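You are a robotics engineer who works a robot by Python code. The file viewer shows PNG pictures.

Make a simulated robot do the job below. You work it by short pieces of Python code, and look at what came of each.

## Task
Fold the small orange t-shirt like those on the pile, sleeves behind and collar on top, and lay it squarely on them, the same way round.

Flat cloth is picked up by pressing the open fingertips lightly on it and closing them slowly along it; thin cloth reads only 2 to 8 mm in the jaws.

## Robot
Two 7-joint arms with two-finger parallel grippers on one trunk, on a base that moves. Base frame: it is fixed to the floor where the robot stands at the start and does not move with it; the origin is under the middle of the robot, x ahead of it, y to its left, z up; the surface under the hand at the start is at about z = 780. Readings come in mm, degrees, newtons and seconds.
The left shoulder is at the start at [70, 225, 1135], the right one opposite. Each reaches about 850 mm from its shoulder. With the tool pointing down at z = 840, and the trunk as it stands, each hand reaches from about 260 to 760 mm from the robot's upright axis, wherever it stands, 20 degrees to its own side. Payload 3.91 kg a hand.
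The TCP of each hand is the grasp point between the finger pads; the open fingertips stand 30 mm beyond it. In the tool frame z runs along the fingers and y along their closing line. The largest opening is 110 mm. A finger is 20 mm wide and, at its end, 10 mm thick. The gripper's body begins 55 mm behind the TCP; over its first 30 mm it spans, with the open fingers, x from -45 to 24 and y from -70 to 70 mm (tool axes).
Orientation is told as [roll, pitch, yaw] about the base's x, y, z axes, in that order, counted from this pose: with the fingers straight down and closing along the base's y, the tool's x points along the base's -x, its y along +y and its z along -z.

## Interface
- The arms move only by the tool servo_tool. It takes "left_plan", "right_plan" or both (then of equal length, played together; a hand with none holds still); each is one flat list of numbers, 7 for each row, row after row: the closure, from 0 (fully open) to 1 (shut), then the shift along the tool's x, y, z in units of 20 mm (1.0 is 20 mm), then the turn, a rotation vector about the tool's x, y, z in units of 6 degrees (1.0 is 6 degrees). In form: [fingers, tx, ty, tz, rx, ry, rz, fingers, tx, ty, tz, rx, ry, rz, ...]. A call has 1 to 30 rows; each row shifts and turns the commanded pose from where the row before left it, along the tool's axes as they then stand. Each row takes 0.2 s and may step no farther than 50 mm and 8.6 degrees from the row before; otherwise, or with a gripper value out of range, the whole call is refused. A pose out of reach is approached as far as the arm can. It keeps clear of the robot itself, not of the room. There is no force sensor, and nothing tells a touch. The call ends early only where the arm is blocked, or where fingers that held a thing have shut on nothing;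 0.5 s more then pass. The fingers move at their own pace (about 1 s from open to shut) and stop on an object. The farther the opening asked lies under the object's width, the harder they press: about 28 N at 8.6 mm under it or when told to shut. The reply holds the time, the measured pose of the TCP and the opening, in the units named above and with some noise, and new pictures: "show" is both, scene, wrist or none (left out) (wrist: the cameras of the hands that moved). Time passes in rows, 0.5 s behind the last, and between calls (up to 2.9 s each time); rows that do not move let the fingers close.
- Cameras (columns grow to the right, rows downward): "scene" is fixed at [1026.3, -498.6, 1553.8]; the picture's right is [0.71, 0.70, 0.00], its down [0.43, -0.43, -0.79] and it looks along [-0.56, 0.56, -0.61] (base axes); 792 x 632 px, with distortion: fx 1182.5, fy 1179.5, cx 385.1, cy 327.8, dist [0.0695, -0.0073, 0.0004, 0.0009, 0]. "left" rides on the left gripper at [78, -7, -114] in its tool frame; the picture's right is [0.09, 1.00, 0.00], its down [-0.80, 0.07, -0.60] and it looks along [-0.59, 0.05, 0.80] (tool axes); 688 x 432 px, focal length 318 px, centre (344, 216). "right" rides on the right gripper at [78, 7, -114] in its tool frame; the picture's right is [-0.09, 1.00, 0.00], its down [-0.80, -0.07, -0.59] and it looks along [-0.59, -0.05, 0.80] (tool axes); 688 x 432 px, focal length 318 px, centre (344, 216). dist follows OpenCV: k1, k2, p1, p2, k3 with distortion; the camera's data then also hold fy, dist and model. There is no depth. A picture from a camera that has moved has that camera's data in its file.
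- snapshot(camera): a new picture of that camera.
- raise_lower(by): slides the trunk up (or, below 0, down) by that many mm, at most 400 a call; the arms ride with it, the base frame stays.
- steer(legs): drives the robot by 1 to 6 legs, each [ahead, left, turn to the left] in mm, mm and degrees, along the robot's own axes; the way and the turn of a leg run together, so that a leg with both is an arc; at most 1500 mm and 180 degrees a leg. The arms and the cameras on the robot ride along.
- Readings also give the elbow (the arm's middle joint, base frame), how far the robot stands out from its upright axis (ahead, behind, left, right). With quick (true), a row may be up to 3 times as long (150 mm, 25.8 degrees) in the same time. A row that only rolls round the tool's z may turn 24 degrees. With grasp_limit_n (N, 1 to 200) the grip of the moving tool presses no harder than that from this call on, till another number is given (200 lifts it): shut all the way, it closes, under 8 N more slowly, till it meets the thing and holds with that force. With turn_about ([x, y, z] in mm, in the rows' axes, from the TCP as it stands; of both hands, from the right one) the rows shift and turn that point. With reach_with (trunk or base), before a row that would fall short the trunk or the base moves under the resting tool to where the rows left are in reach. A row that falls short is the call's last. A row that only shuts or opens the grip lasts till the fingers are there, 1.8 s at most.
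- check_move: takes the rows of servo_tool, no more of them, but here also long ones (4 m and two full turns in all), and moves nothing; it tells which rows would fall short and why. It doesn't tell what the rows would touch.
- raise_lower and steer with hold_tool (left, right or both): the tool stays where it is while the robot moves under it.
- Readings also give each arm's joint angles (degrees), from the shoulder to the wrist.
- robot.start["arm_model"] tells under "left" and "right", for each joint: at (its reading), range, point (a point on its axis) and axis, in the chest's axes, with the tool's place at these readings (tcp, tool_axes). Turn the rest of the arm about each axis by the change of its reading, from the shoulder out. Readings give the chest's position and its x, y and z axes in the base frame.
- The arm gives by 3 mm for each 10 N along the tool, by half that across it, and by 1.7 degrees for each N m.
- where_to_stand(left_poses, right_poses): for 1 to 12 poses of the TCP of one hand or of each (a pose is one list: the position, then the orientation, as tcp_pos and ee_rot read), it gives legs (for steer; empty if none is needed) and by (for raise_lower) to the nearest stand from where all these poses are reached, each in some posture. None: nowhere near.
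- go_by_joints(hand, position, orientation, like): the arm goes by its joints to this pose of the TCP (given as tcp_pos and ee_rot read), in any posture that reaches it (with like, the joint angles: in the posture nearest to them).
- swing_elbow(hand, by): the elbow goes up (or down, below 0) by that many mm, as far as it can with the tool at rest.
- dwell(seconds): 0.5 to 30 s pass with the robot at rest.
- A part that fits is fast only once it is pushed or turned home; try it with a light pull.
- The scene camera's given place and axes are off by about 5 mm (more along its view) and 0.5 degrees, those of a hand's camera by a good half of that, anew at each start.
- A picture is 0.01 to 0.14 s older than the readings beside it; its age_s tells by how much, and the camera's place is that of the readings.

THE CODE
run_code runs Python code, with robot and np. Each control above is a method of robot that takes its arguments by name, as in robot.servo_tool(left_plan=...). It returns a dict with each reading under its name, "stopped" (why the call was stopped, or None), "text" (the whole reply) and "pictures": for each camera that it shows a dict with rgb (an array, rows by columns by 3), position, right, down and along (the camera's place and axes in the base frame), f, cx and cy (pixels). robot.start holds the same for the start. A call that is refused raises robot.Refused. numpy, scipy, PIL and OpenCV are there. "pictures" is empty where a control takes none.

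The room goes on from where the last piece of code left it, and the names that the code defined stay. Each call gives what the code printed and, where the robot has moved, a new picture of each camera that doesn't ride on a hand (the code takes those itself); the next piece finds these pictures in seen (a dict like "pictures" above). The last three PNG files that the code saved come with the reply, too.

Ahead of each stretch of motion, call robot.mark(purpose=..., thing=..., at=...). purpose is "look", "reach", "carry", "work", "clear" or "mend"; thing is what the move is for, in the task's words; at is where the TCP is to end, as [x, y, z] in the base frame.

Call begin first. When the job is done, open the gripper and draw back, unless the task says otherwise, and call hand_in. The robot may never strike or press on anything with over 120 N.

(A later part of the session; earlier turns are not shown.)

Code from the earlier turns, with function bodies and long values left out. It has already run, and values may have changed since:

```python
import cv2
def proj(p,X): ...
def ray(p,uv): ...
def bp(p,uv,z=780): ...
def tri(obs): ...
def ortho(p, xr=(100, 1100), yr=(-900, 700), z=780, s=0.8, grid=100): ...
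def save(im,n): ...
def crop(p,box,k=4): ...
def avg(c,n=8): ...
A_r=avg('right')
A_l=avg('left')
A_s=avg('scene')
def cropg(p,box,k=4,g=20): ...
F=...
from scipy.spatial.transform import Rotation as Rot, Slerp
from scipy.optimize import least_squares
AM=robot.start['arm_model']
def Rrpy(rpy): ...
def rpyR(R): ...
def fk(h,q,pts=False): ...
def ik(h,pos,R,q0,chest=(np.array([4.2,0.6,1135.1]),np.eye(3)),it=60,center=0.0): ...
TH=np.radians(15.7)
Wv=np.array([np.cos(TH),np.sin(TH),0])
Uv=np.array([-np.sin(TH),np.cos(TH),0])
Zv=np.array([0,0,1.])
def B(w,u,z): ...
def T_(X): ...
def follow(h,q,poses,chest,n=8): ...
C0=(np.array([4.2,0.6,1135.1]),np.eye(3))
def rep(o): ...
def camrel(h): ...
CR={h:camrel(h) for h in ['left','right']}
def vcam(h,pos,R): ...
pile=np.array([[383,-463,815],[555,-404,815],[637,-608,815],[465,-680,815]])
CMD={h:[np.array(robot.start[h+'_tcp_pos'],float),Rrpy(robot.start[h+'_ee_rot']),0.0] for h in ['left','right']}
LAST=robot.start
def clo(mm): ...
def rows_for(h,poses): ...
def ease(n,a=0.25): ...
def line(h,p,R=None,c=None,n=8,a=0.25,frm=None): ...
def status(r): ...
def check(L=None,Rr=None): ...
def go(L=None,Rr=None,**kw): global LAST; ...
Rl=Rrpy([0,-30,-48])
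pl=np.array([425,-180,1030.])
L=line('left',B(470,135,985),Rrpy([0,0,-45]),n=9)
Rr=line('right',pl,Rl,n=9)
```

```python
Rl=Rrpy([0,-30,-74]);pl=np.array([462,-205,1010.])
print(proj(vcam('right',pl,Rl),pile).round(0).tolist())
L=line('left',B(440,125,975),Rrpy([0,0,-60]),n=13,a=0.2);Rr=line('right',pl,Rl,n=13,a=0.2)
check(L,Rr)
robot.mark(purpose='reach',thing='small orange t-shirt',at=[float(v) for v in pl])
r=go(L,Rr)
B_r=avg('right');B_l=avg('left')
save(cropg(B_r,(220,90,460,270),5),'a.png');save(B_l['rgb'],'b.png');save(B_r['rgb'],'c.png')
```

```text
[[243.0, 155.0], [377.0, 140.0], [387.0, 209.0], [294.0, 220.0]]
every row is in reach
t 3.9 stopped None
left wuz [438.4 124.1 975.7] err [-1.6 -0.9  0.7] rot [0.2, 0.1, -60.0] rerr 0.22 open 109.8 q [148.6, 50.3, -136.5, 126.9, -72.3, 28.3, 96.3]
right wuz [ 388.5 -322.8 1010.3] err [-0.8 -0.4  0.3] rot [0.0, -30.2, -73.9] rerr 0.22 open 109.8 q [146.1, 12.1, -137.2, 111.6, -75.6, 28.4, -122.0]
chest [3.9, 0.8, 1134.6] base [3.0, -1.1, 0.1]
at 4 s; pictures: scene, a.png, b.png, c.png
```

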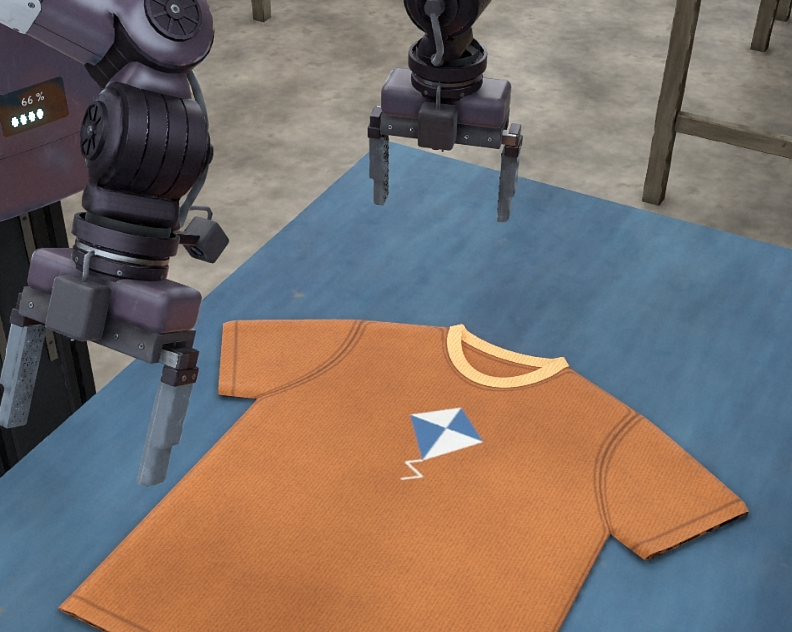

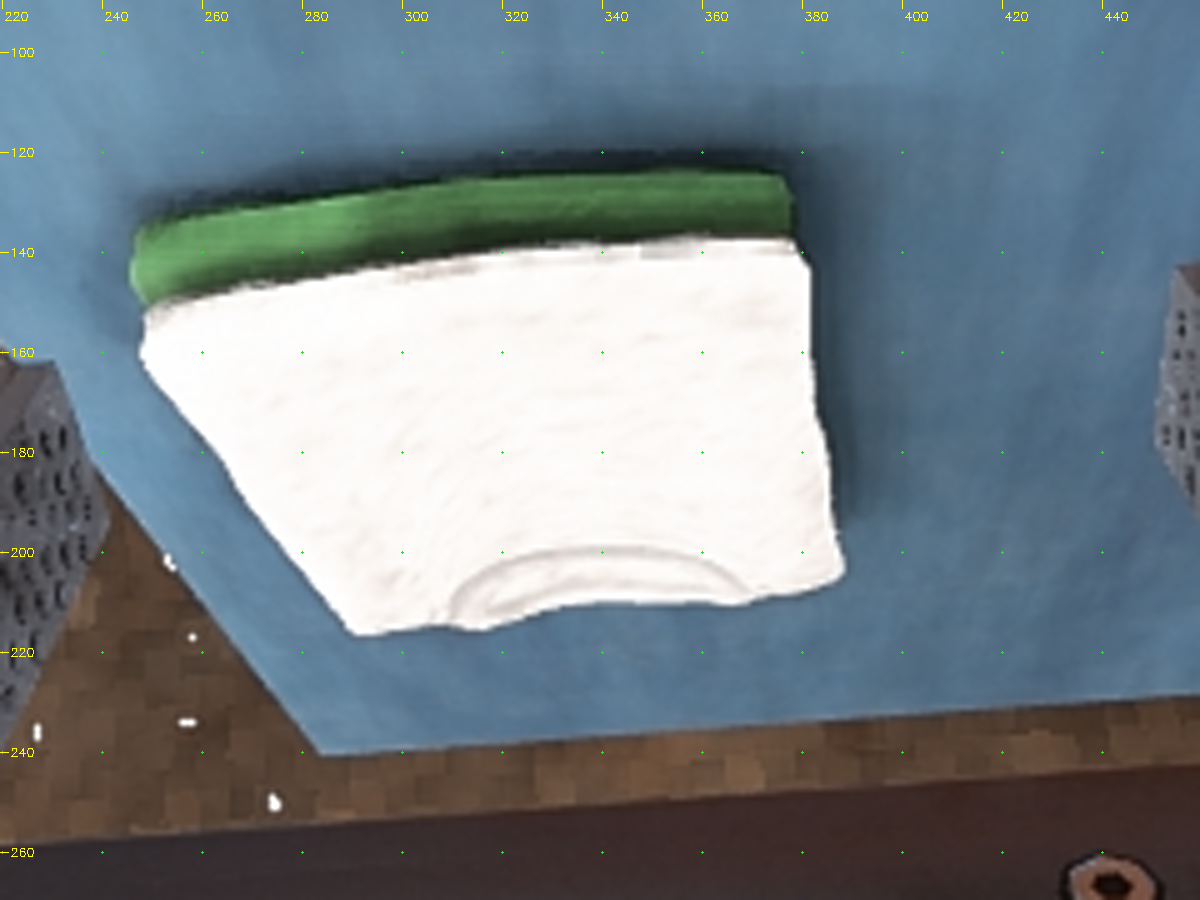

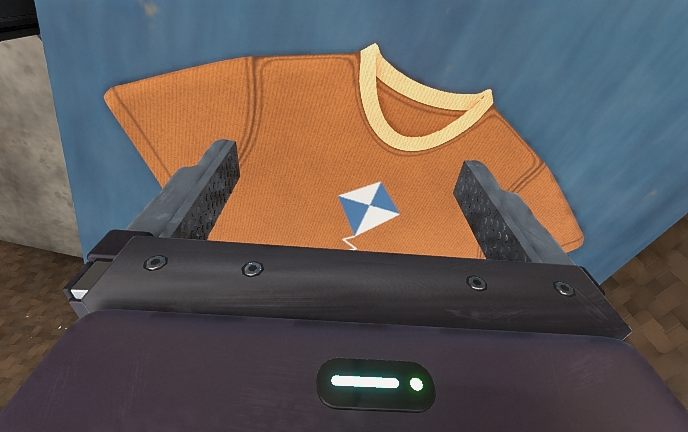

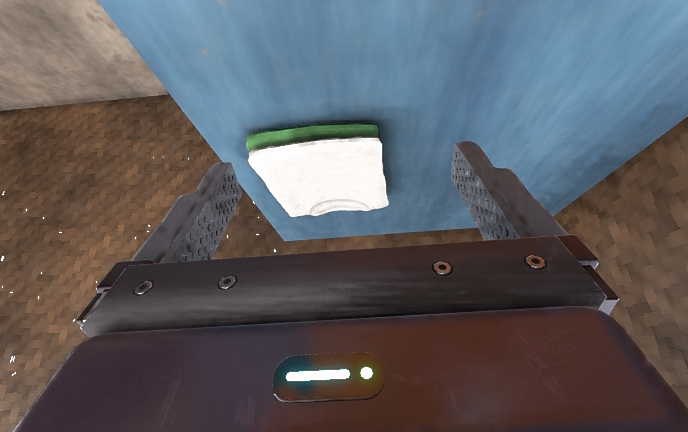

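```python
def orthoT(p,wr=(150,900),ur=(-450,500),z=783,s=1.0,grid=50,Z=None):
    H=int((wr[1]-wr[0])*s);W=int((ur[1]-ur[0])*s)
    ws=wr[1]-np.arange(H)/s;us=ur[1]-np.arange(W)/s
    Wg,Ug=np.meshgrid(ws,us,indexing='ij')
    X=Wg[...,None]*Wv+Ug[...,None]*Uv+z*Zv
    uv=np.nan_to_num(proj(p,X),nan=-100).astype(np.float32)
    im=cv2.remap(p['rgb'],uv[...,0],uv[...,1],cv2.INTER_CUBIC)
    if grid:
        ov=im.copy()
        for x in range(int(np.ceil(wr[0]/grid)*grid),int(wr[1])+1,grid):
            r=int(round((wr[1]-x)*s));cv2.line(ov,(0,r),(W,r),(0,0,0),1)
            for i in (im,ov):cv2.putText(i,str(x),(2,r-2),0,0.4,(255,255,0),1)
        for y in range(int(np.ceil(ur[0]/grid)*grid),int(ur[1])+1,grid):
            c=int(round((ur[1]-y)*s));cv2.line(ov,(c,0),(c,H),(0,0,0),1)
            for i in (im,ov):cv2.putText(i,str(y),(c+2,12),0,0.4,(255,255,0),1)
        im=cv2.addWeighted(im,0.7,ov,0.3,0)
    return im
for k,v in {'far collar corner':[(A_r,(51,315.5)),(B_r,(387.5,205))],'collar tip':[(A_r,(18,303)),(B_r,(367,210.3))],'near fold white low':[(A_r,(24,182)),(B_r,(248.7,151))],'green low':[(A_r,(39,171)),(B_r,(246.5,136))],'spot':[(A_r,(184,148.5)),(B_r,(205,53.5))]}.items():
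    X,e=tri(v);print(k,T_(X).round(1),e)
ims=[np.hstack([orthoT(p,(200,500),(-850,-480),z,1.6) for p in (A_r,B_r)]) for z in (815,830)]
save(np.vstack(ims),'a.png')
save(cropg(B_l,(90,30,600,260),2.4),'b.png')
```

```text
far collar corner [ 449.5 -747.   815.9] [array([ 0.3, -0.4]), array([0.1, 0.3])]
collar tip [ 411.2 -787.1  806.2] [array([ 0.5, -0.6]), array([0.2, 0.5])]
near fold white low [ 245.  -564.6  802.7] [array([ 1.5, -0.9]), array([0.3, 1.3])]
green low [ 242.8 -557.4  782.2] [array([ 1.5, -0.9]), array([0.3, 1.4])]
spot [ 278.  -353.9  833.2] [array([-16. ,  11.7]), array([-11.7, -30.5])]
at 4 s; pictures: a.png, b.png
```

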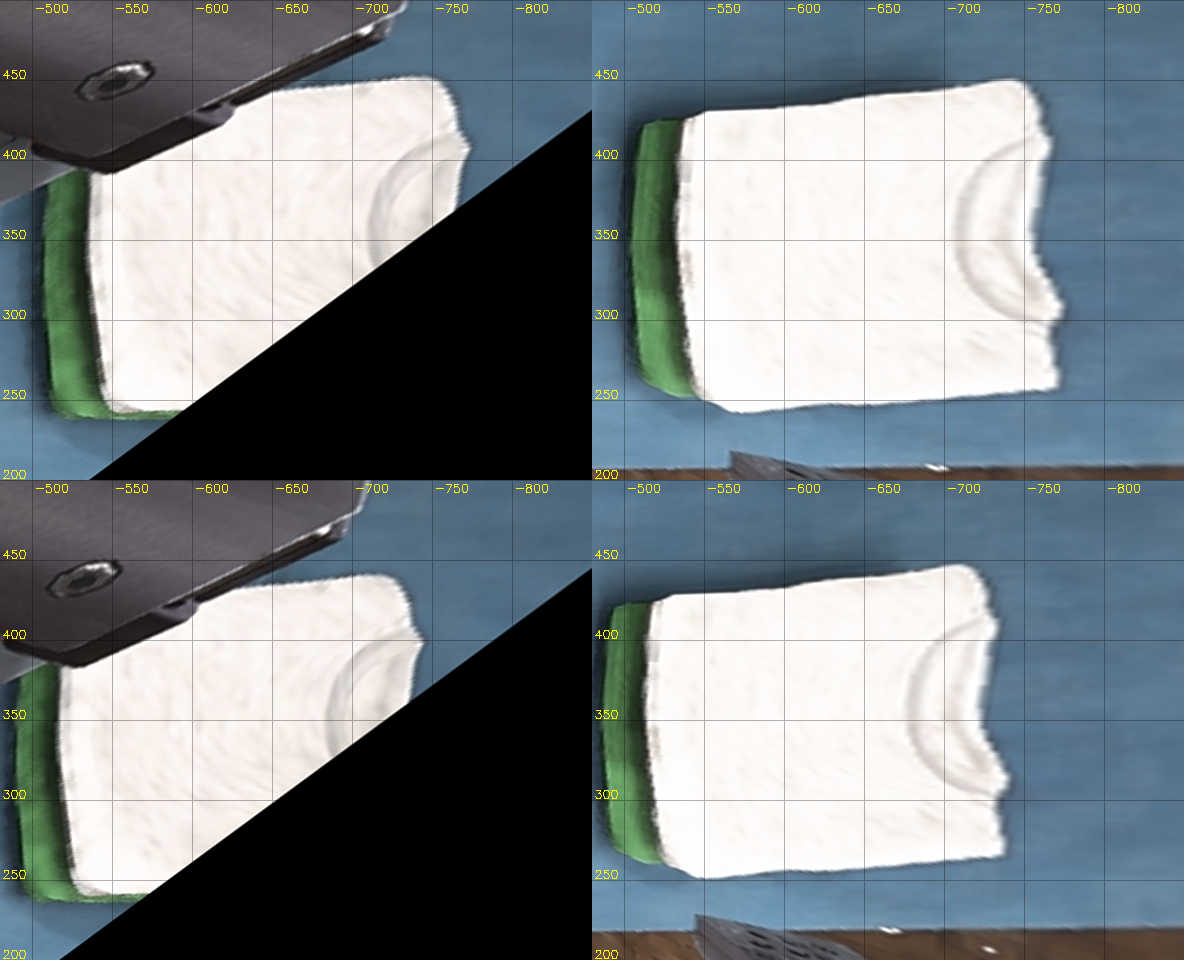

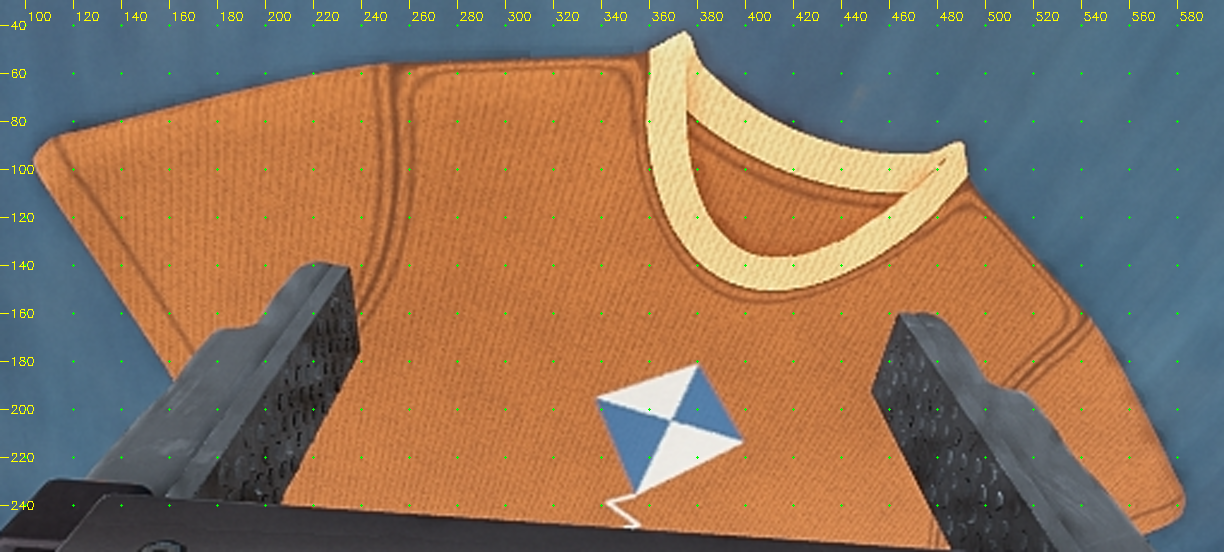

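```python
for p,c in [(A_l,'left'),(B_l,'left'),(A_r,'right'),(B_r,'right'),(A_s,'scene')]: p['cam']=c
F.pop('colF_rl',None)
add={'colN':(360,50),'colNtip':(375,42.5),'colFtip':(490.5,88.5),'colF':(493,104),'shN':(252.5,56),'shF':(542,161.5),'kite':(399.3,213.5),'tail2':(342,238.7),'tail1':(355.5,248)}
for k,v in add.items(): F[k]=[o for o in F[k] if o[0] is not B_l]+[(B_l,v)]
F['ktop']=[(B_l,(380,181.3)),(A_s,(460.7,407))];F['knear']=[(B_l,(338,195)),(A_s,(410.3,414.3))]
F['kbot']=[(B_l,(354,235)),(A_s,(422.3,459.3))];F['kc']=[(B_l,(369,204.7)),(A_s,(446,427.7))]
def corr(p,x):
    M=np.array([p['right'],p['down'],p['along']]).T
    U_,_,V_=np.linalg.svd(M);M=U_@V_
    M2=M@Rot.from_rotvec(np.radians(x[3:])).as_matrix()
    q=dict(p);q['position']=np.array(p['position'])+M@x[:3];q['right'],q['down'],q['along']=M2.T
    return q
names=list(F)
def unpack(x): return {'left':x[0:6],'right':x[6:12],'scene':x[12:18]},x[18],x[19:].reshape(-1,3)
def res(x):
    cs,zs,Xs=unpack(x);o=[]
    o+=list(cs['left']/[2,2,2,.25,.25,.25])+list(cs['right']/[2,2,2,.25,.25,.25])+list(cs['scene']/[4,4,8,.4,.4,.4])
    for k,X in zip(names,Xs):
        o.append((X[2]-zs)/1.0)
        for p,uv in F[k]: o+=list((proj(corr(p,cs[p['cam']]),X)-uv)/0.7)
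    return np.array(o)
x0=np.r_[np.zeros(18),785,np.array([tri(F[k])[0] for k in names]).ravel()]
s=least_squares(res,x0);cs,zs,Xs=unpack(s.x)
cov=np.linalg.inv(s.jac.T@s.jac)
print(s.cost,len(s.fun)-len(s.x),{k:v.round(2) for k,v in cs.items()},zs,cov[18,18]**.5)
for k,X in zip(names,Xs):print(k,T_(X).round(1))
CAL=cs
def cal(p,c=None): return corr(p,CAL[c or p['cam']])
ims=[orthoT(cal(p),(150,850),(-400,250),zs,0.95) for p in (A_s,A_r,A_l,B_l)]
save(np.vstack([np.hstack(ims[:2]),np.hstack(ims[2:])]),'a.png')
```

```text
15.003750336007943 53 {'left': array([-1.97,  1.27,  1.23, -0.14,  0.02, -0.23]), 'right': array([ 1.16,  0.73, -0.28, -0.09,  0.16,  0.27]), 'scene': array([-0.24,  2.28, -1.06, -0.16,  0.57, -0.16])} 783.5078141496278 2.1194550746669907
tail_end [502.5 -73.7 783.8]
tail1 [517.5 -61.5 783.9]
tail2 [496.2 -52.  783.8]
armpitN [325.1 -43.7 782.8]
sleeveN_low [289.8 -58.9 784.3]
shN [352.8 118.5 783. ]
colN [439.9 154.7 783. ]
colNtip [450.  164.6 783.7]
colFtip [565.4 165.2 783.3]
colF [575.7 153.6 783.3]
kite [547.2   7.2 783.9]
shF [662.8 119.3 782.5]
armpitF [692.5 -44.2 783. ]
ktop [508.   40.9 784.2]
knear [469.8   8.  783.8]
kbot [508.3 -41.8 783.6]
kc [508.5   7.5 783.9]
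at 4 s; pictures: a.png
```

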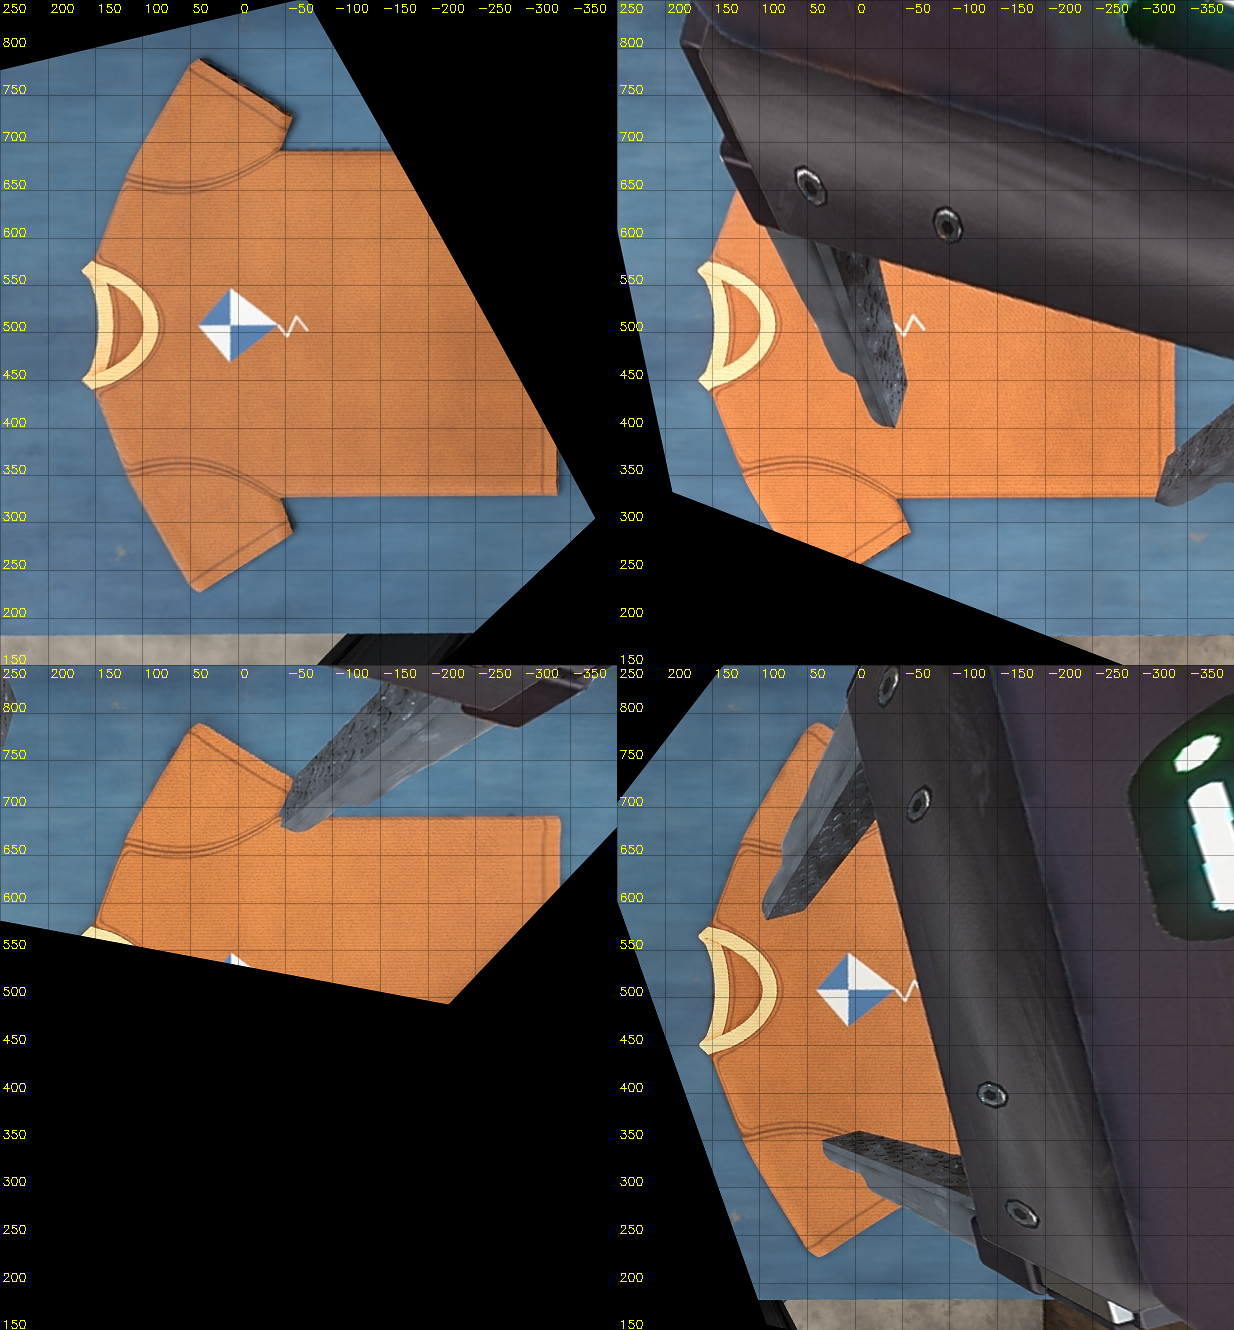

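```python
YG=15.7-90
RG=Rrpy([0,0,YG])
def curve(h,pts,R,c,n,rot_end=0.8,a=0.25,frm=None):
    # smooth Bezier from the commanded pose through control points; turn and fingers finish early
    p0,Ra,c0=frm or CMD[h];P=np.array([p0]+list(pts),float)
    ts=np.linspace(0,1,200)
    def bez(t):
        Q=P.copy()
        while len(Q)>1: Q=Q[:-1]*(1-t)+Q[1:]*t
        return Q[0]
    X=np.array([bez(t) for t in ts]);d=np.r_[0,np.cumsum(np.linalg.norm(np.diff(X,axis=0),axis=1))];d/=d[-1]
    sl=Slerp([0,1],Rot.from_matrix([Ra,R]));out=[]
    for s in ease(n,a):
        k=min(1,s/rot_end)
        out.append((np.array([np.interp(s,d,X[:,i]) for i in range(3)]),sl(k).as_matrix(),c0+(c-c0)*k))
    return out
GL=(411,122);GR=(411,-318)
L=curve('left',[B(*GL,900),B(*GL,828)],RG,clo(50),9);Rr=curve('right',[B(*GR,910),B(*GR,828)],RG,clo(50),9,rot_end=0.85)
check(L,Rr)
robot.mark(purpose='reach',thing='small orange t-shirt',at=[float(v) for v in B(*GR,810)])
r=go(L,Rr)
C_r=avg('right');C_l=avg('left');C_s=avg('scene')
for p,c in [(C_l,'left'),(C_r,'right'),(C_s,'scene')]: p['cam']=c
save(crop(C_l,(0,0,688,300),1.8),'a.png');save(crop(C_r,(0,0,688,300),1.8),'b.png')
print(r['left_tcp_pos'],r['right_tcp_pos'])
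```

```text
every row is in reach
t 6.8 stopped None
left wuz [409.4 121.6 829. ] err [-1.6 -0.4  1. ] rot [0.1, 0.1, -74.1] rerr 0.24 open 49.8 q [115.3, 55.9, -128.5, 128.8, -68.1, 0.1, 84.1]
right wuz [ 410.4 -317.7  828.1] err [-0.6  0.3  0.1] rot [0.1, 0.1, -74.2] rerr 0.17 open 50.5 q [111.4, 37.3, -127.2, 102.6, -62.9, 11.3, -133.2]
chest [4.5, 0.3, 1135.6] base [3.0, -1.1, 0.1]
[361.2, 227.8, 829.0] [481.1, -194.8, 828.1]
at 7 s; pictures: scene, a.png, b.png
```

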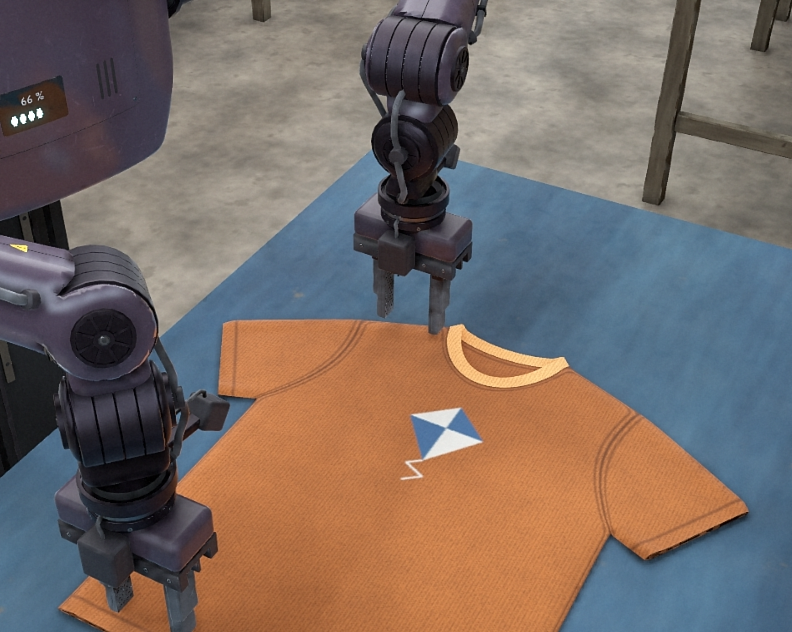

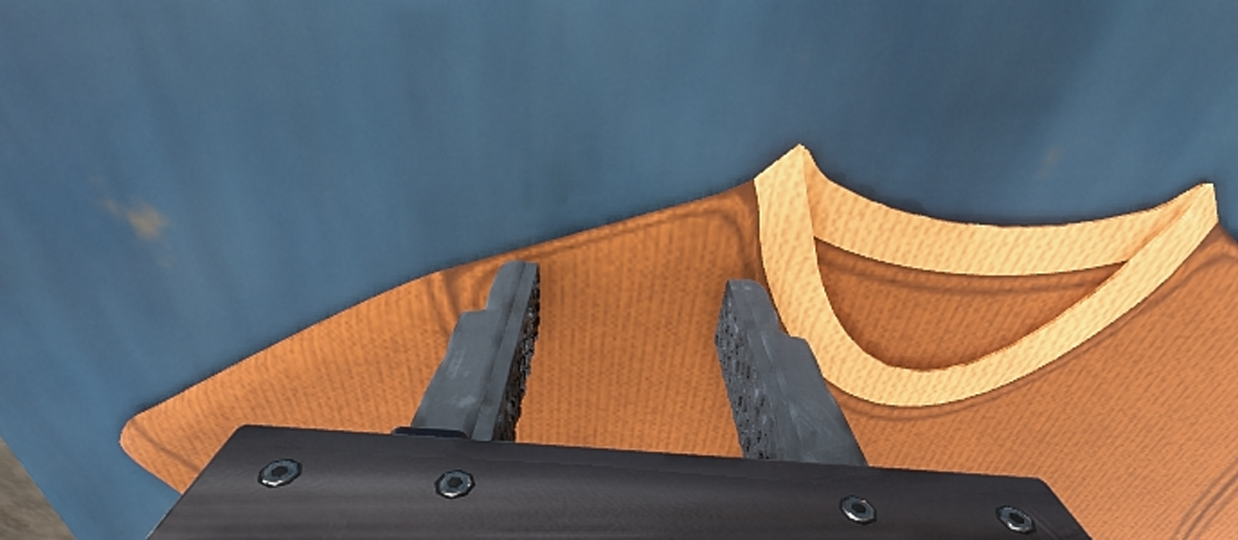

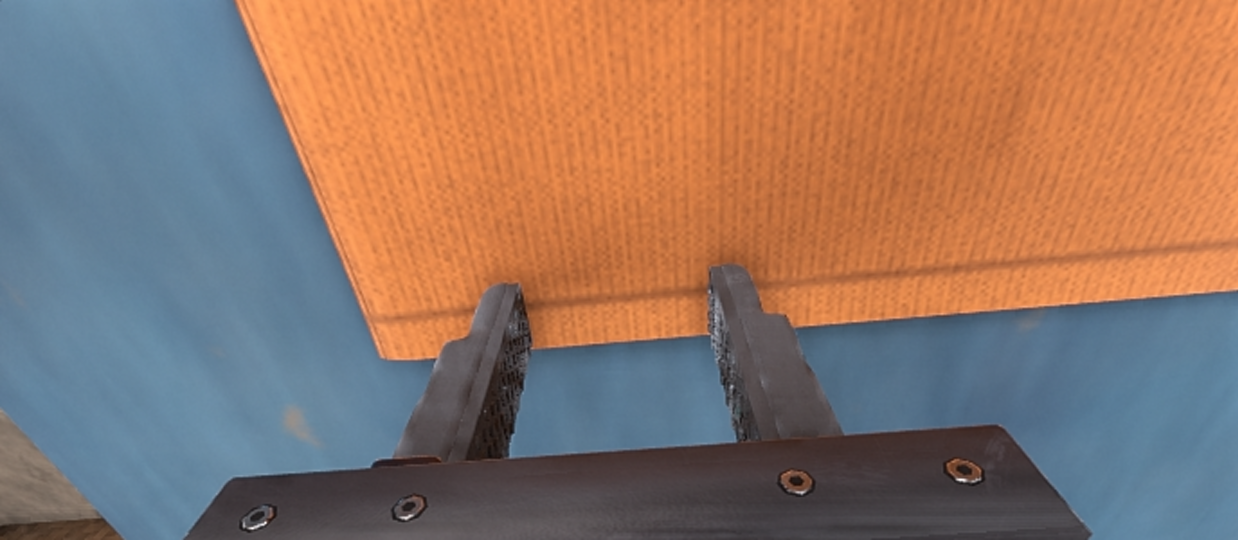

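```python
def spot(p,uv,r=8):
    u,v=map(int,uv);im=p['rgb'][max(0,v-r):v+r+1,u-r:u+r+1].astype(float)
    d=im[...,0]-im[...,2];d=d-np.percentile(d,30);d=np.clip(d-0.4*d.max(),0,None)
    yy,xx=np.mgrid[max(0,v-r):v+r+1,u-r:u+r+1]
    return (float((xx*d).sum()/d.sum()),float((yy*d).sum()/d.sum()))
for k,v in {'colN':(419.2,99.2),'colNtip':(444.8,79.8),'colFtip':(673.5,101.8),'shN':(244,149.6)}.items(): F[k]=[o for o in F[k] if o[0] is not C_l]+[(C_l,v)]
F['T1']=[(C_l,spot(C_l,(82,124),14)),(B_l,spot(B_l,(150,9),10)),(A_s,spot(A_s,(298,295),8))]
F['T2']=[(C_r,spot(C_r,(164,234),16)),(A_r,spot(A_r,(127,139),8)),(B_r,spot(B_r,(205,53),8))]
F['T3']=[(C_r,spot(C_r,(573,179),6)),(A_r,spot(A_r,(184,148),8))]
names=list(F)
def res(x):
    cs,zs,Xs=unpack(x[:-1]);o=[];zt=x[-1]
    o+=list(cs['left']/[2,2,2,.25,.25,.25])+list(cs['right']/[2,2,2,.25,.25,.25])+list(cs['scene']/[4,4,8,.4,.4,.4])
    for k,X in zip(names,Xs):
        o.append((X[2]-(zt if k[0]=='T' else zs))/(0.3 if k[0]=='T' else 1.0))
        for p,uv in F[k]:
            if k=='T3':continue
            o+=list((proj(corr(p,cs[p['cam']]),X)-uv)/(1.2 if k[0]=='T' else 0.8))
    return np.array(o)
names.remove('T3')
x0=np.r_[np.zeros(18),785,np.array([tri(F[k])[0] for k in names]).ravel(),780]
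s=least_squares(res,x0);cs,zs,Xs=unpack(s.x[:-1]);cov=np.linalg.inv(s.jac.T@s.jac)
print(s.cost,len(s.fun)-len(s.x),{k:v.round(2) for k,v in cs.items()},zs,cov[18,18]**.5,'table',s.x[-1],cov[-1,-1]**.5)
CAL=cs
for k,X in zip(names,Xs):print(k,T_(X).round(1))
# fingertip corners in the hand pictures
for h,p in [('left',C_l),('right',C_r)]:
    pos=np.array(LAST[h+'_tcp_pos']);R=Rrpy(LAST[h+'_ee_rot'])
    print(h,[proj(cal(p),pos+R@np.array([x,y,30])).round(1).tolist() for x in (10,-10) for y in (-25,25)])
save(np.hstack([orthoT(cal(C_l),(300,600),(50,220),zs,2.5),orthoT(cal(C_r),(300,600),(-390,-220),zs,2.5)]),'a.png')
```

```text
599.8135689113916 68 {'left': array([-0.48, -0.8 , -1.24, -0.53,  0.25, -0.14]), 'right': array([ 7.6 , 16.98, -9.53,  0.8 , -0.43, -0.65]), 'scene': array([ 0.93, -0.61,  6.48, -0.15,  0.64, -0.73])} 788.0276905252535 1.669940573684331 table 772.7843274792873 1.8901596905954787
tail_end [506.  -71.8 789.3]
tail1 [520.3 -58.8 788.7]
tail2 [499.  -49.5 788.5]
armpitN [329.4 -42.3 787.1]
sleeveN_low [294.  -57.4 788. ]
shN [355.4 122.2 786.7]
colN [441.9 157.4 787.8]
colNtip [451.7 167.3 788.4]
colFtip [565.6 167.6 787.8]
colF [575.9 156.3 788.3]
kite [548.   11.  788.2]
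shF [662.4 122.5 787.7]
armpitF [692.6 -39.4 787.6]
ktop [509.6  43.9 788.4]
knear [471.9  11.  787.9]
kbot [510.3 -38.5 787.9]
kc [510.2  10.6 788.1]
T1 [265.8 125.5 773.3]
T2 [ 253.4 -416.2  772.2]
left [[295.6, 148.7], [396.1, 157.0], [295.7, 183.6], [389.1, 190.8]]
right [[285.0, 133.4], [379.4, 126.0], [291.8, 167.2], [380.1, 160.9]]
at 7 s; pictures: a.png
```

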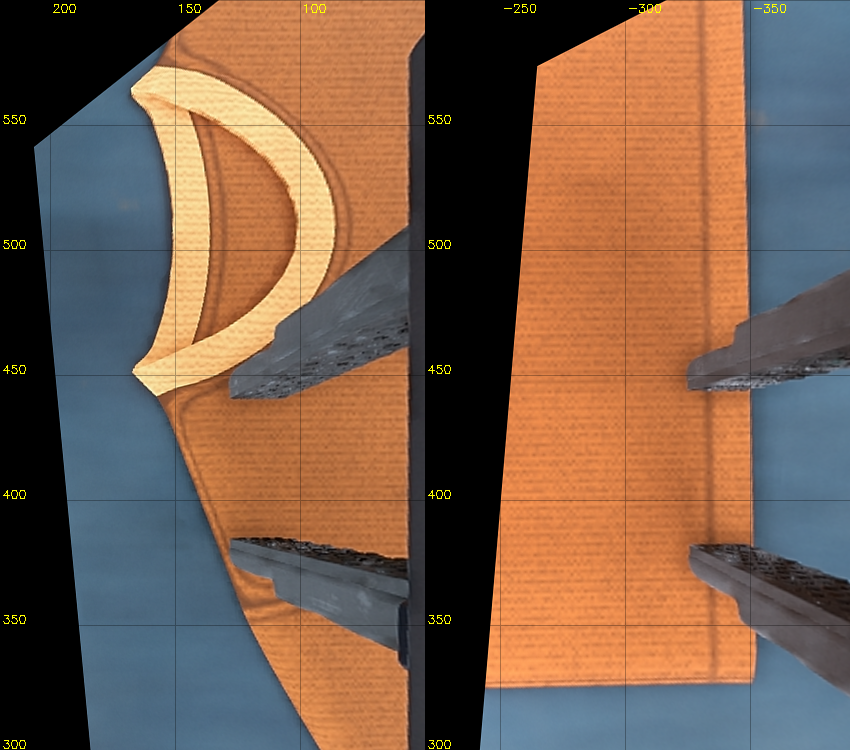

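```python
F['T2']=[(A_r,spot(A_r,(127,139),8)),(B_r,spot(B_r,(205,53),8))]
F['T4']=[(C_r,spot(C_r,(164,234),16)),(A_r,spot(A_r,(184,148),8))]
for k in ['T1','T2','T4']: print(k,tri(F[k]))
names=[k for k in F if k!='T3']
x0=np.r_[np.zeros(18),785,np.array([tri(F[k])[0] for k in names]).ravel(),780]
s=least_squares(res,x0);cs,zs,Xs=unpack(s.x[:-1]);cov=np.linalg.inv(s.jac.T@s.jac)
print(s.cost,len(s.fun)-len(s.x),{k:v.round(2) for k,v in cs.items()},zs,cov[18,18]**.5,'table',s.x[-1],cov[-1,-1]**.5)
CAL=cs
for k,X in zip(names,Xs):print(k,T_(X).round(1))
for h,p in [('left',C_l),('right',C_r)]:
    pos=np.array(LAST[h+'_tcp_pos']);R=Rrpy(LAST[h+'_ee_rot'])
    print(h,[proj(cal(p),pos+R@np.array([x,y,30])).round(1).tolist() for x in (10,-10) for y in (-25,25)])
save(np.hstack([orthoT(cal(C_l),(300,600),(50,220),zs,2.5),orthoT(cal(C_r),(300,600),(-390,-220),zs,2.5)]),'a.png')
```

```text
T1 (array([218.24639073, 192.43774691, 778.43689128]), [array([-12.1,   0.4]), array([-7.9,  0.2]), array([7.6, 5.9])])
T2 (array([ 351.92023431, -337.45940909,  780.30312329]), [array([ 0.3, -0.1]), array([0.1, 0.4])])
T4 (array([ 372.60831937, -274.62743684,  778.43500039]), [array([0.1, 0.9]), array([ 0.4, -0.3])])
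16.255996360764268 68 {'left': array([-2.82,  0.85,  1.74, -0.2 ,  0.16, -0.22]), 'right': array([ 0.8 ,  1.11, -1.2 , -0.1 ,  0.09,  0.21]), 'scene': array([-0.04,  2.16, -2.42, -0.19,  0.56, -0.22])} 783.0085303364266 1.66606310484031 table 780.0650967450116 1.899835854126832
tail_end [502.9 -74.3 783.3]
tail1 [517.9 -62.  783.4]
tail2 [496.5 -52.5 783.3]
armpitN [325.2 -44.3 782.3]
sleeveN_low [289.8 -59.4 783.6]
shN [352.5 118.6 782.2]
colN [440.3 154.3 782.8]
colNtip [450.2 164.3 783.3]
colFtip [565.6 164.8 783. ]
colF [575.9 153.4 782.8]
kite [547.5   7.  783.3]
shF [663.1 119.2 782.1]
armpitF [693.  -44.2 782.5]
ktop [508.1  40.6 783.6]
knear [470.    7.7 783.2]
kbot [508.6 -42.1 783.1]
kc [508.7   7.2 783.3]
T1 [268.2 124.8 780.1]
T2 [ 248.7 -420.6  780.1]
T4 [ 285.7 -364.6  780.1]
left [[300.2, 145.9], [402.5, 154.5], [299.9, 181.7], [394.9, 189.1]]
right [[290.9, 155.9], [390.8, 147.2], [298.0, 189.7], [391.0, 182.1]]
at 7 s; pictures: a.png
```

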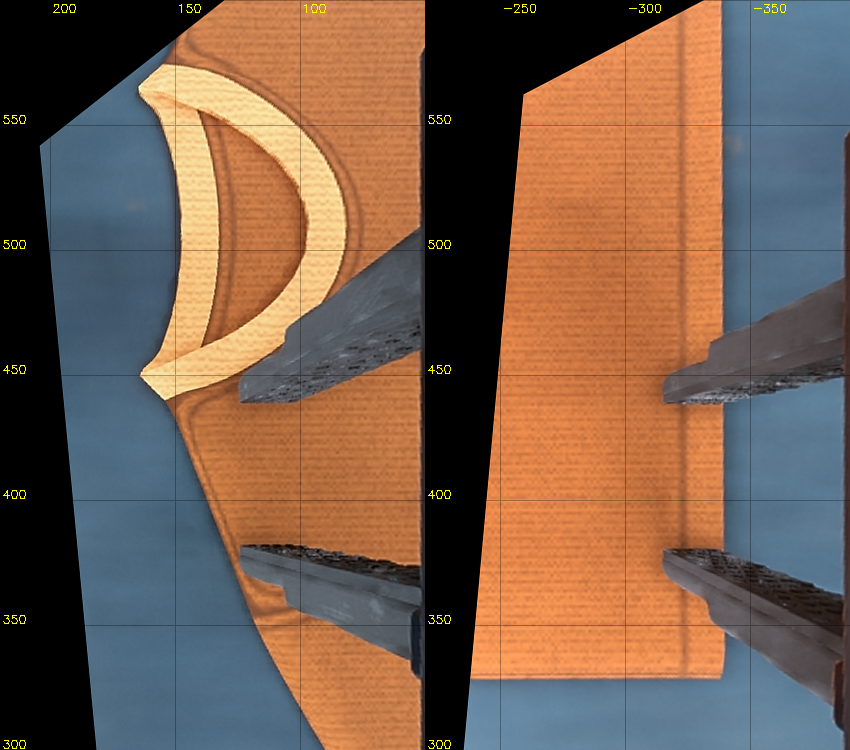

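```python
L=line('left',B(412.3,122,808.3),n=4);Rr=line('right',B(411.5,-320,809),n=4)
robot.mark(purpose='reach',thing='small orange t-shirt',at=[float(v) for v in B(411.5,-320,809)])
r=go(L,Rr)
def snaps(tag=None):
    o={}
    for c in ['left','right','scene']:
        o[c]=avg(c,3);o[c]['cam']=c
    return o
def hands(S,n='a.png',box=(0,0,688,290),k=1.8): save(np.vstack([crop(S['left'],box,k),crop(S['right'],box,k)]),n)
S=snaps();hands(S)
```

```text
t 8.4 stopped None
left wuz [410.8 121.2 812.1] err [-1.5 -0.8  3.8] rot [0.2, 0.0, -74.2] rerr 0.22 open 49.4 q [109.4, 56.4, -125.6, 126.8, -68.2, -3.1, 82.4]
right wuz [ 411.5 -319.   812.5] err [0.  1.  3.5] rot [0.2, 0.2, -74.2] rerr 0.3 open 49.4 q [109.3, 36.7, -127.8, 101.1, -61.3, 10.1, -133.9]
chest [3.0, 0.4, 1135.7] base [3.0, -1.1, 0.1]
at 8 s; pictures: scene, a.png
```

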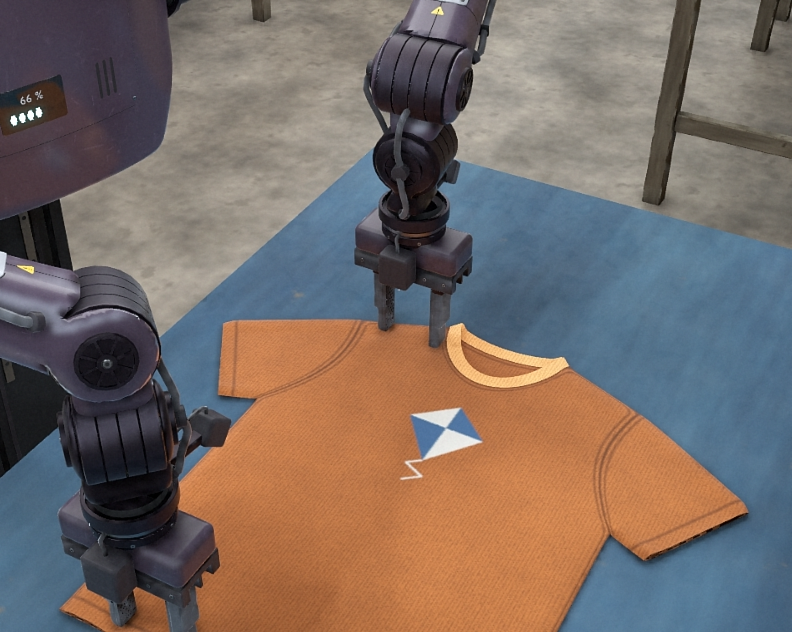

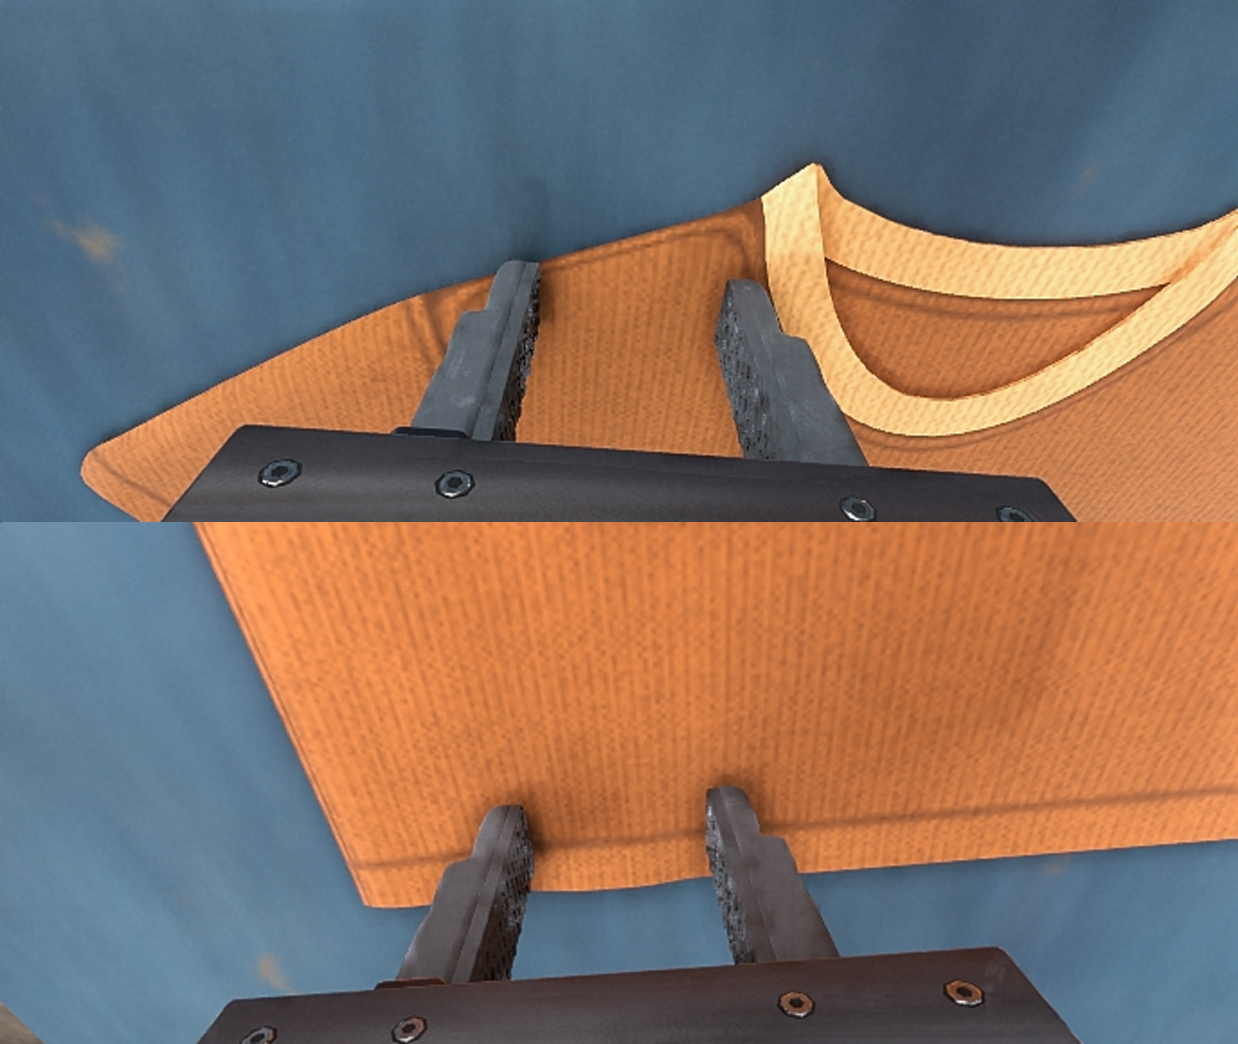

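```python
def closing(h,n=11,dz=0.8,hold=2):
    o=line(h,CMD[h][0]+[0,0,dz],c=1.0,n=n,a=0)
    o[-1]=(o[-1][0],o[-1][1],1.0)
    return o+[o[-1]]*hold
robot.mark(purpose='reach',thing='small orange t-shirt',at=[float(v) for v in CMD['right'][0]])
r=go(closing('left'),closing('right'))
S=snaps();hands(S)
```

```text
t 18.2 stopped None
left wuz [411.  120.8 812.2] err [-1.3 -1.2  3.1] rot [0.2, -0.2, -74.2] rerr 0.3 open 3.4 q [109.3, 56.6, -125.4, 126.8, -68.1, -3.1, 82.2]
right wuz [ 411.6 -319.3  812.9] err [0.1 0.7 3.1] rot [0.3, 0.0, -74.5] rerr 0.36 open 6.1 q [109.3, 36.7, -127.7, 101.1, -61.5, 10.0, -133.5]
chest [3.1, 0.3, 1135.7] base [3.0, -1.1, 0.1]
at 18 s; pictures: scene, a.png
```

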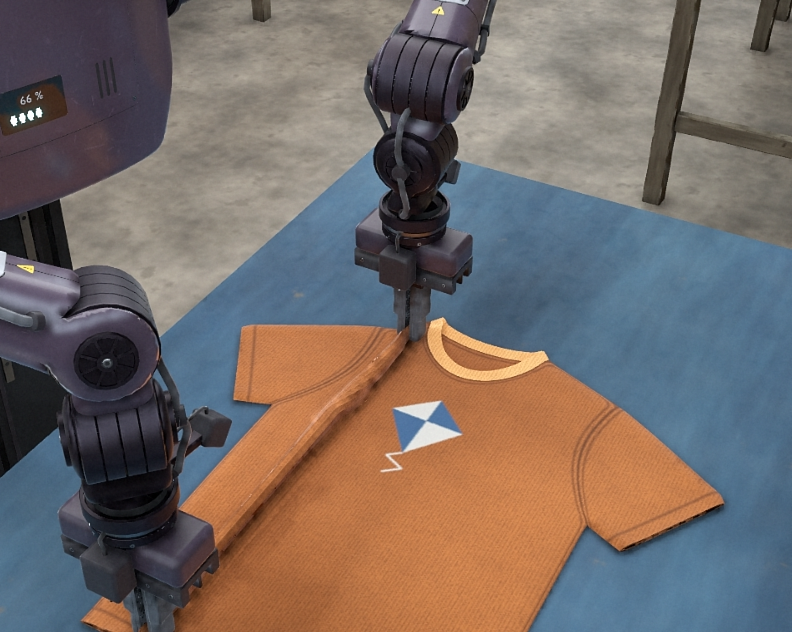

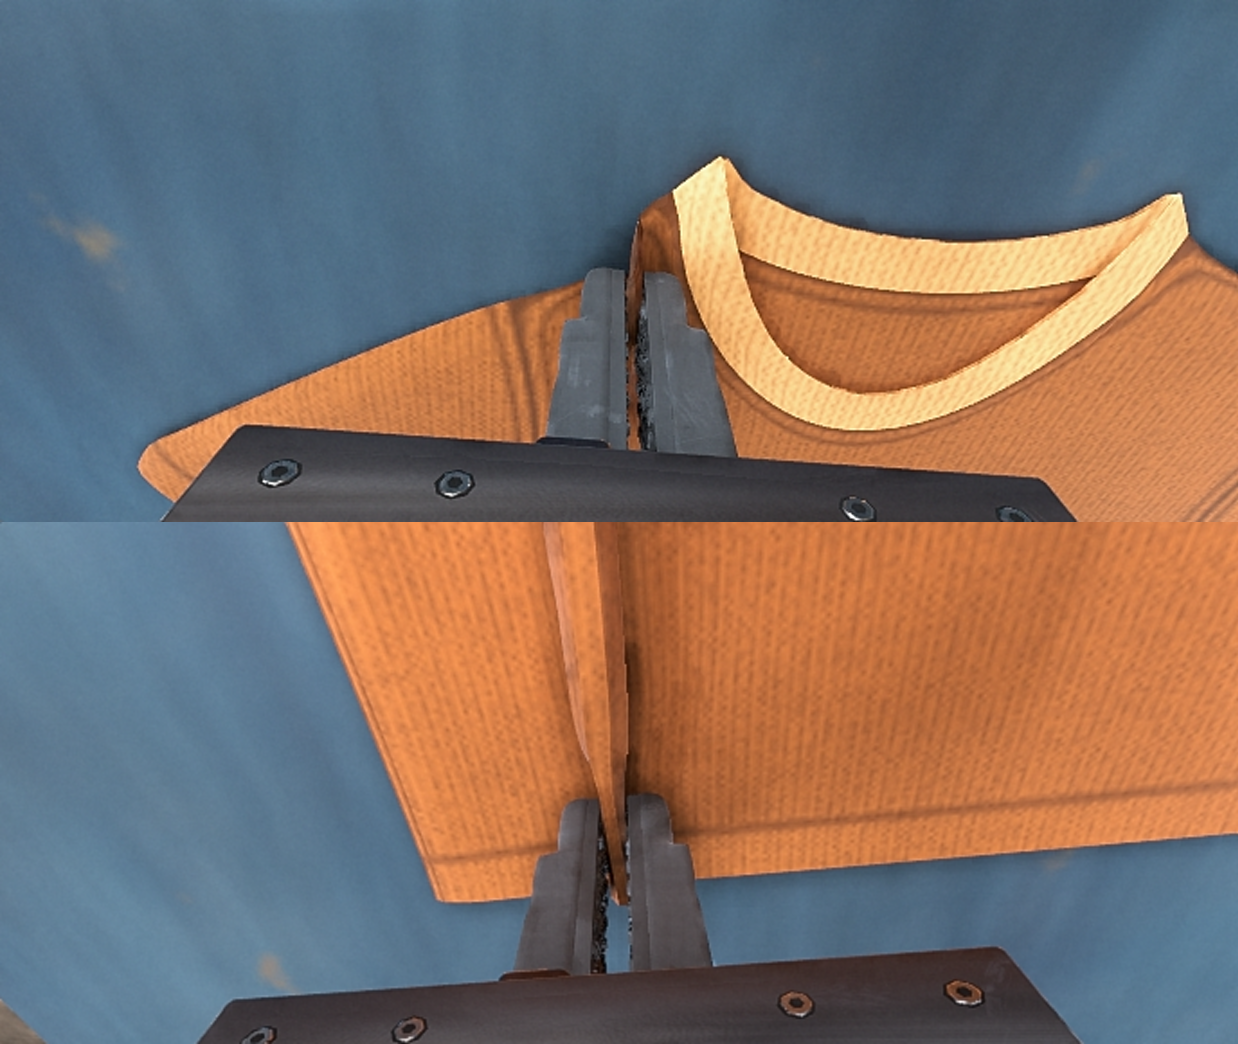

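```python
robot.mark(purpose='work',thing='small orange t-shirt',at=[float(v) for v in CMD['right'][0]+[0,0,150]])
r=robot.raise_lower(by=150)
for h in CMD: CMD[h][0]=CMD[h][0]+[0,0,150]
LAST=r;status(r)
S=snaps();hands(S)
```

```text
t 20.5 stopped None
left wuz [411.1 120.9 959. ] err [-1.2 -1.1 -0.1] rot [0.0, -0.2, -74.2] rerr 0.22 open 3.4 q [109.5, 56.5, -126.1, 127.0, -67.7, -3.2, 82.4]
right wuz [ 411.3 -319.5  959.7] err [-0.2  0.5 -0.1] rot [0.2, 0.0, -74.5] rerr 0.28 open 5.7 q [109.3, 36.9, -127.9, 101.6, -61.4, 9.7, -133.3]
chest [5.5, 0.4, 1284.5] base [3.0, -1.1, 0.1]
at 21 s; pictures: scene, a.png
```

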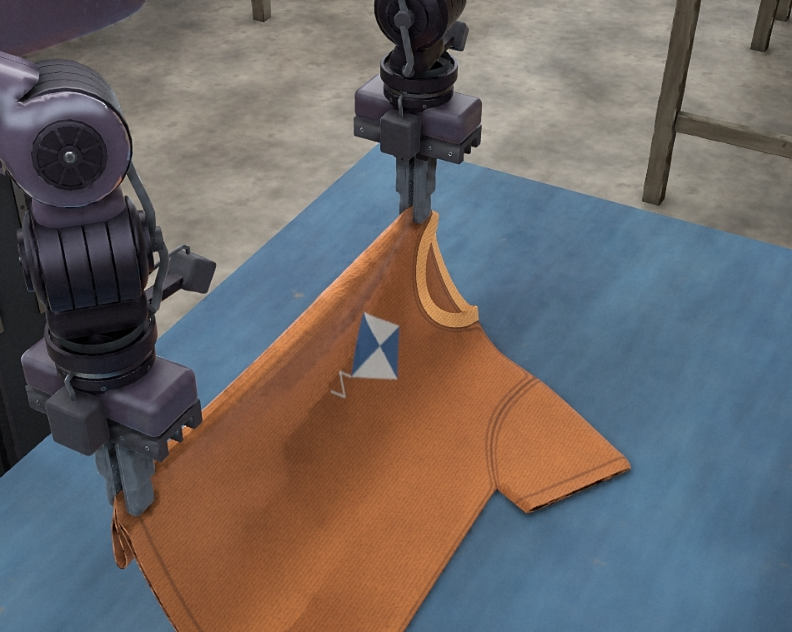

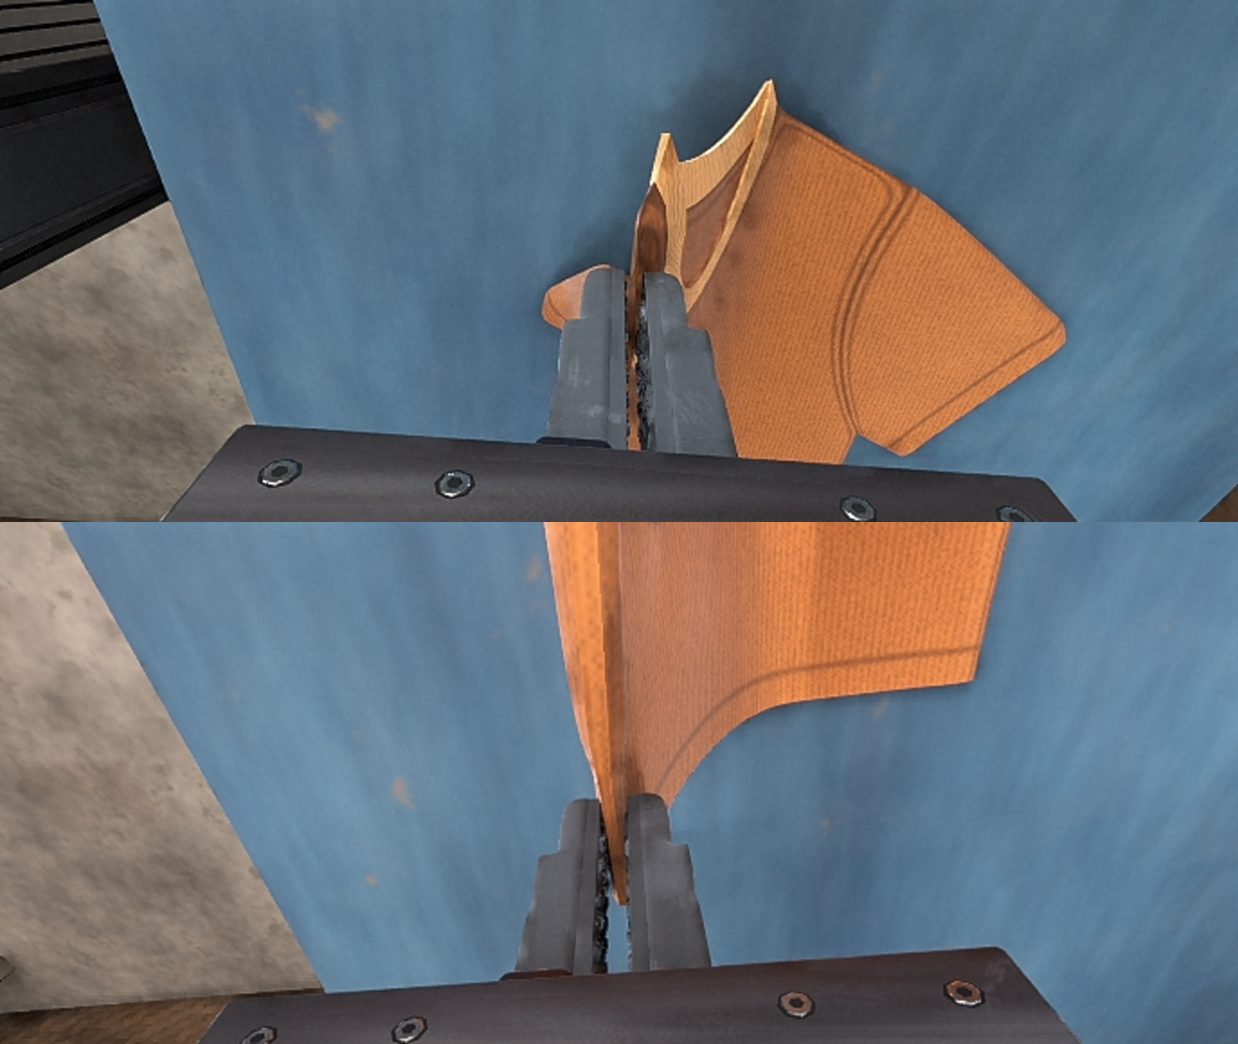

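```python
S1=S
save(crop(S['scene'],(80,450,240,632),6),'a.png');save(crop(S['scene'],(340,170,520,360),5),'b.png')
print(LAST['stands out'],LAST['trunk travel left (down, up)'])
```

```text
[540.0, 260.0, 540.0, 470.0] [-780.0, 160.0]
at 21 s; pictures: a.png, b.png
```

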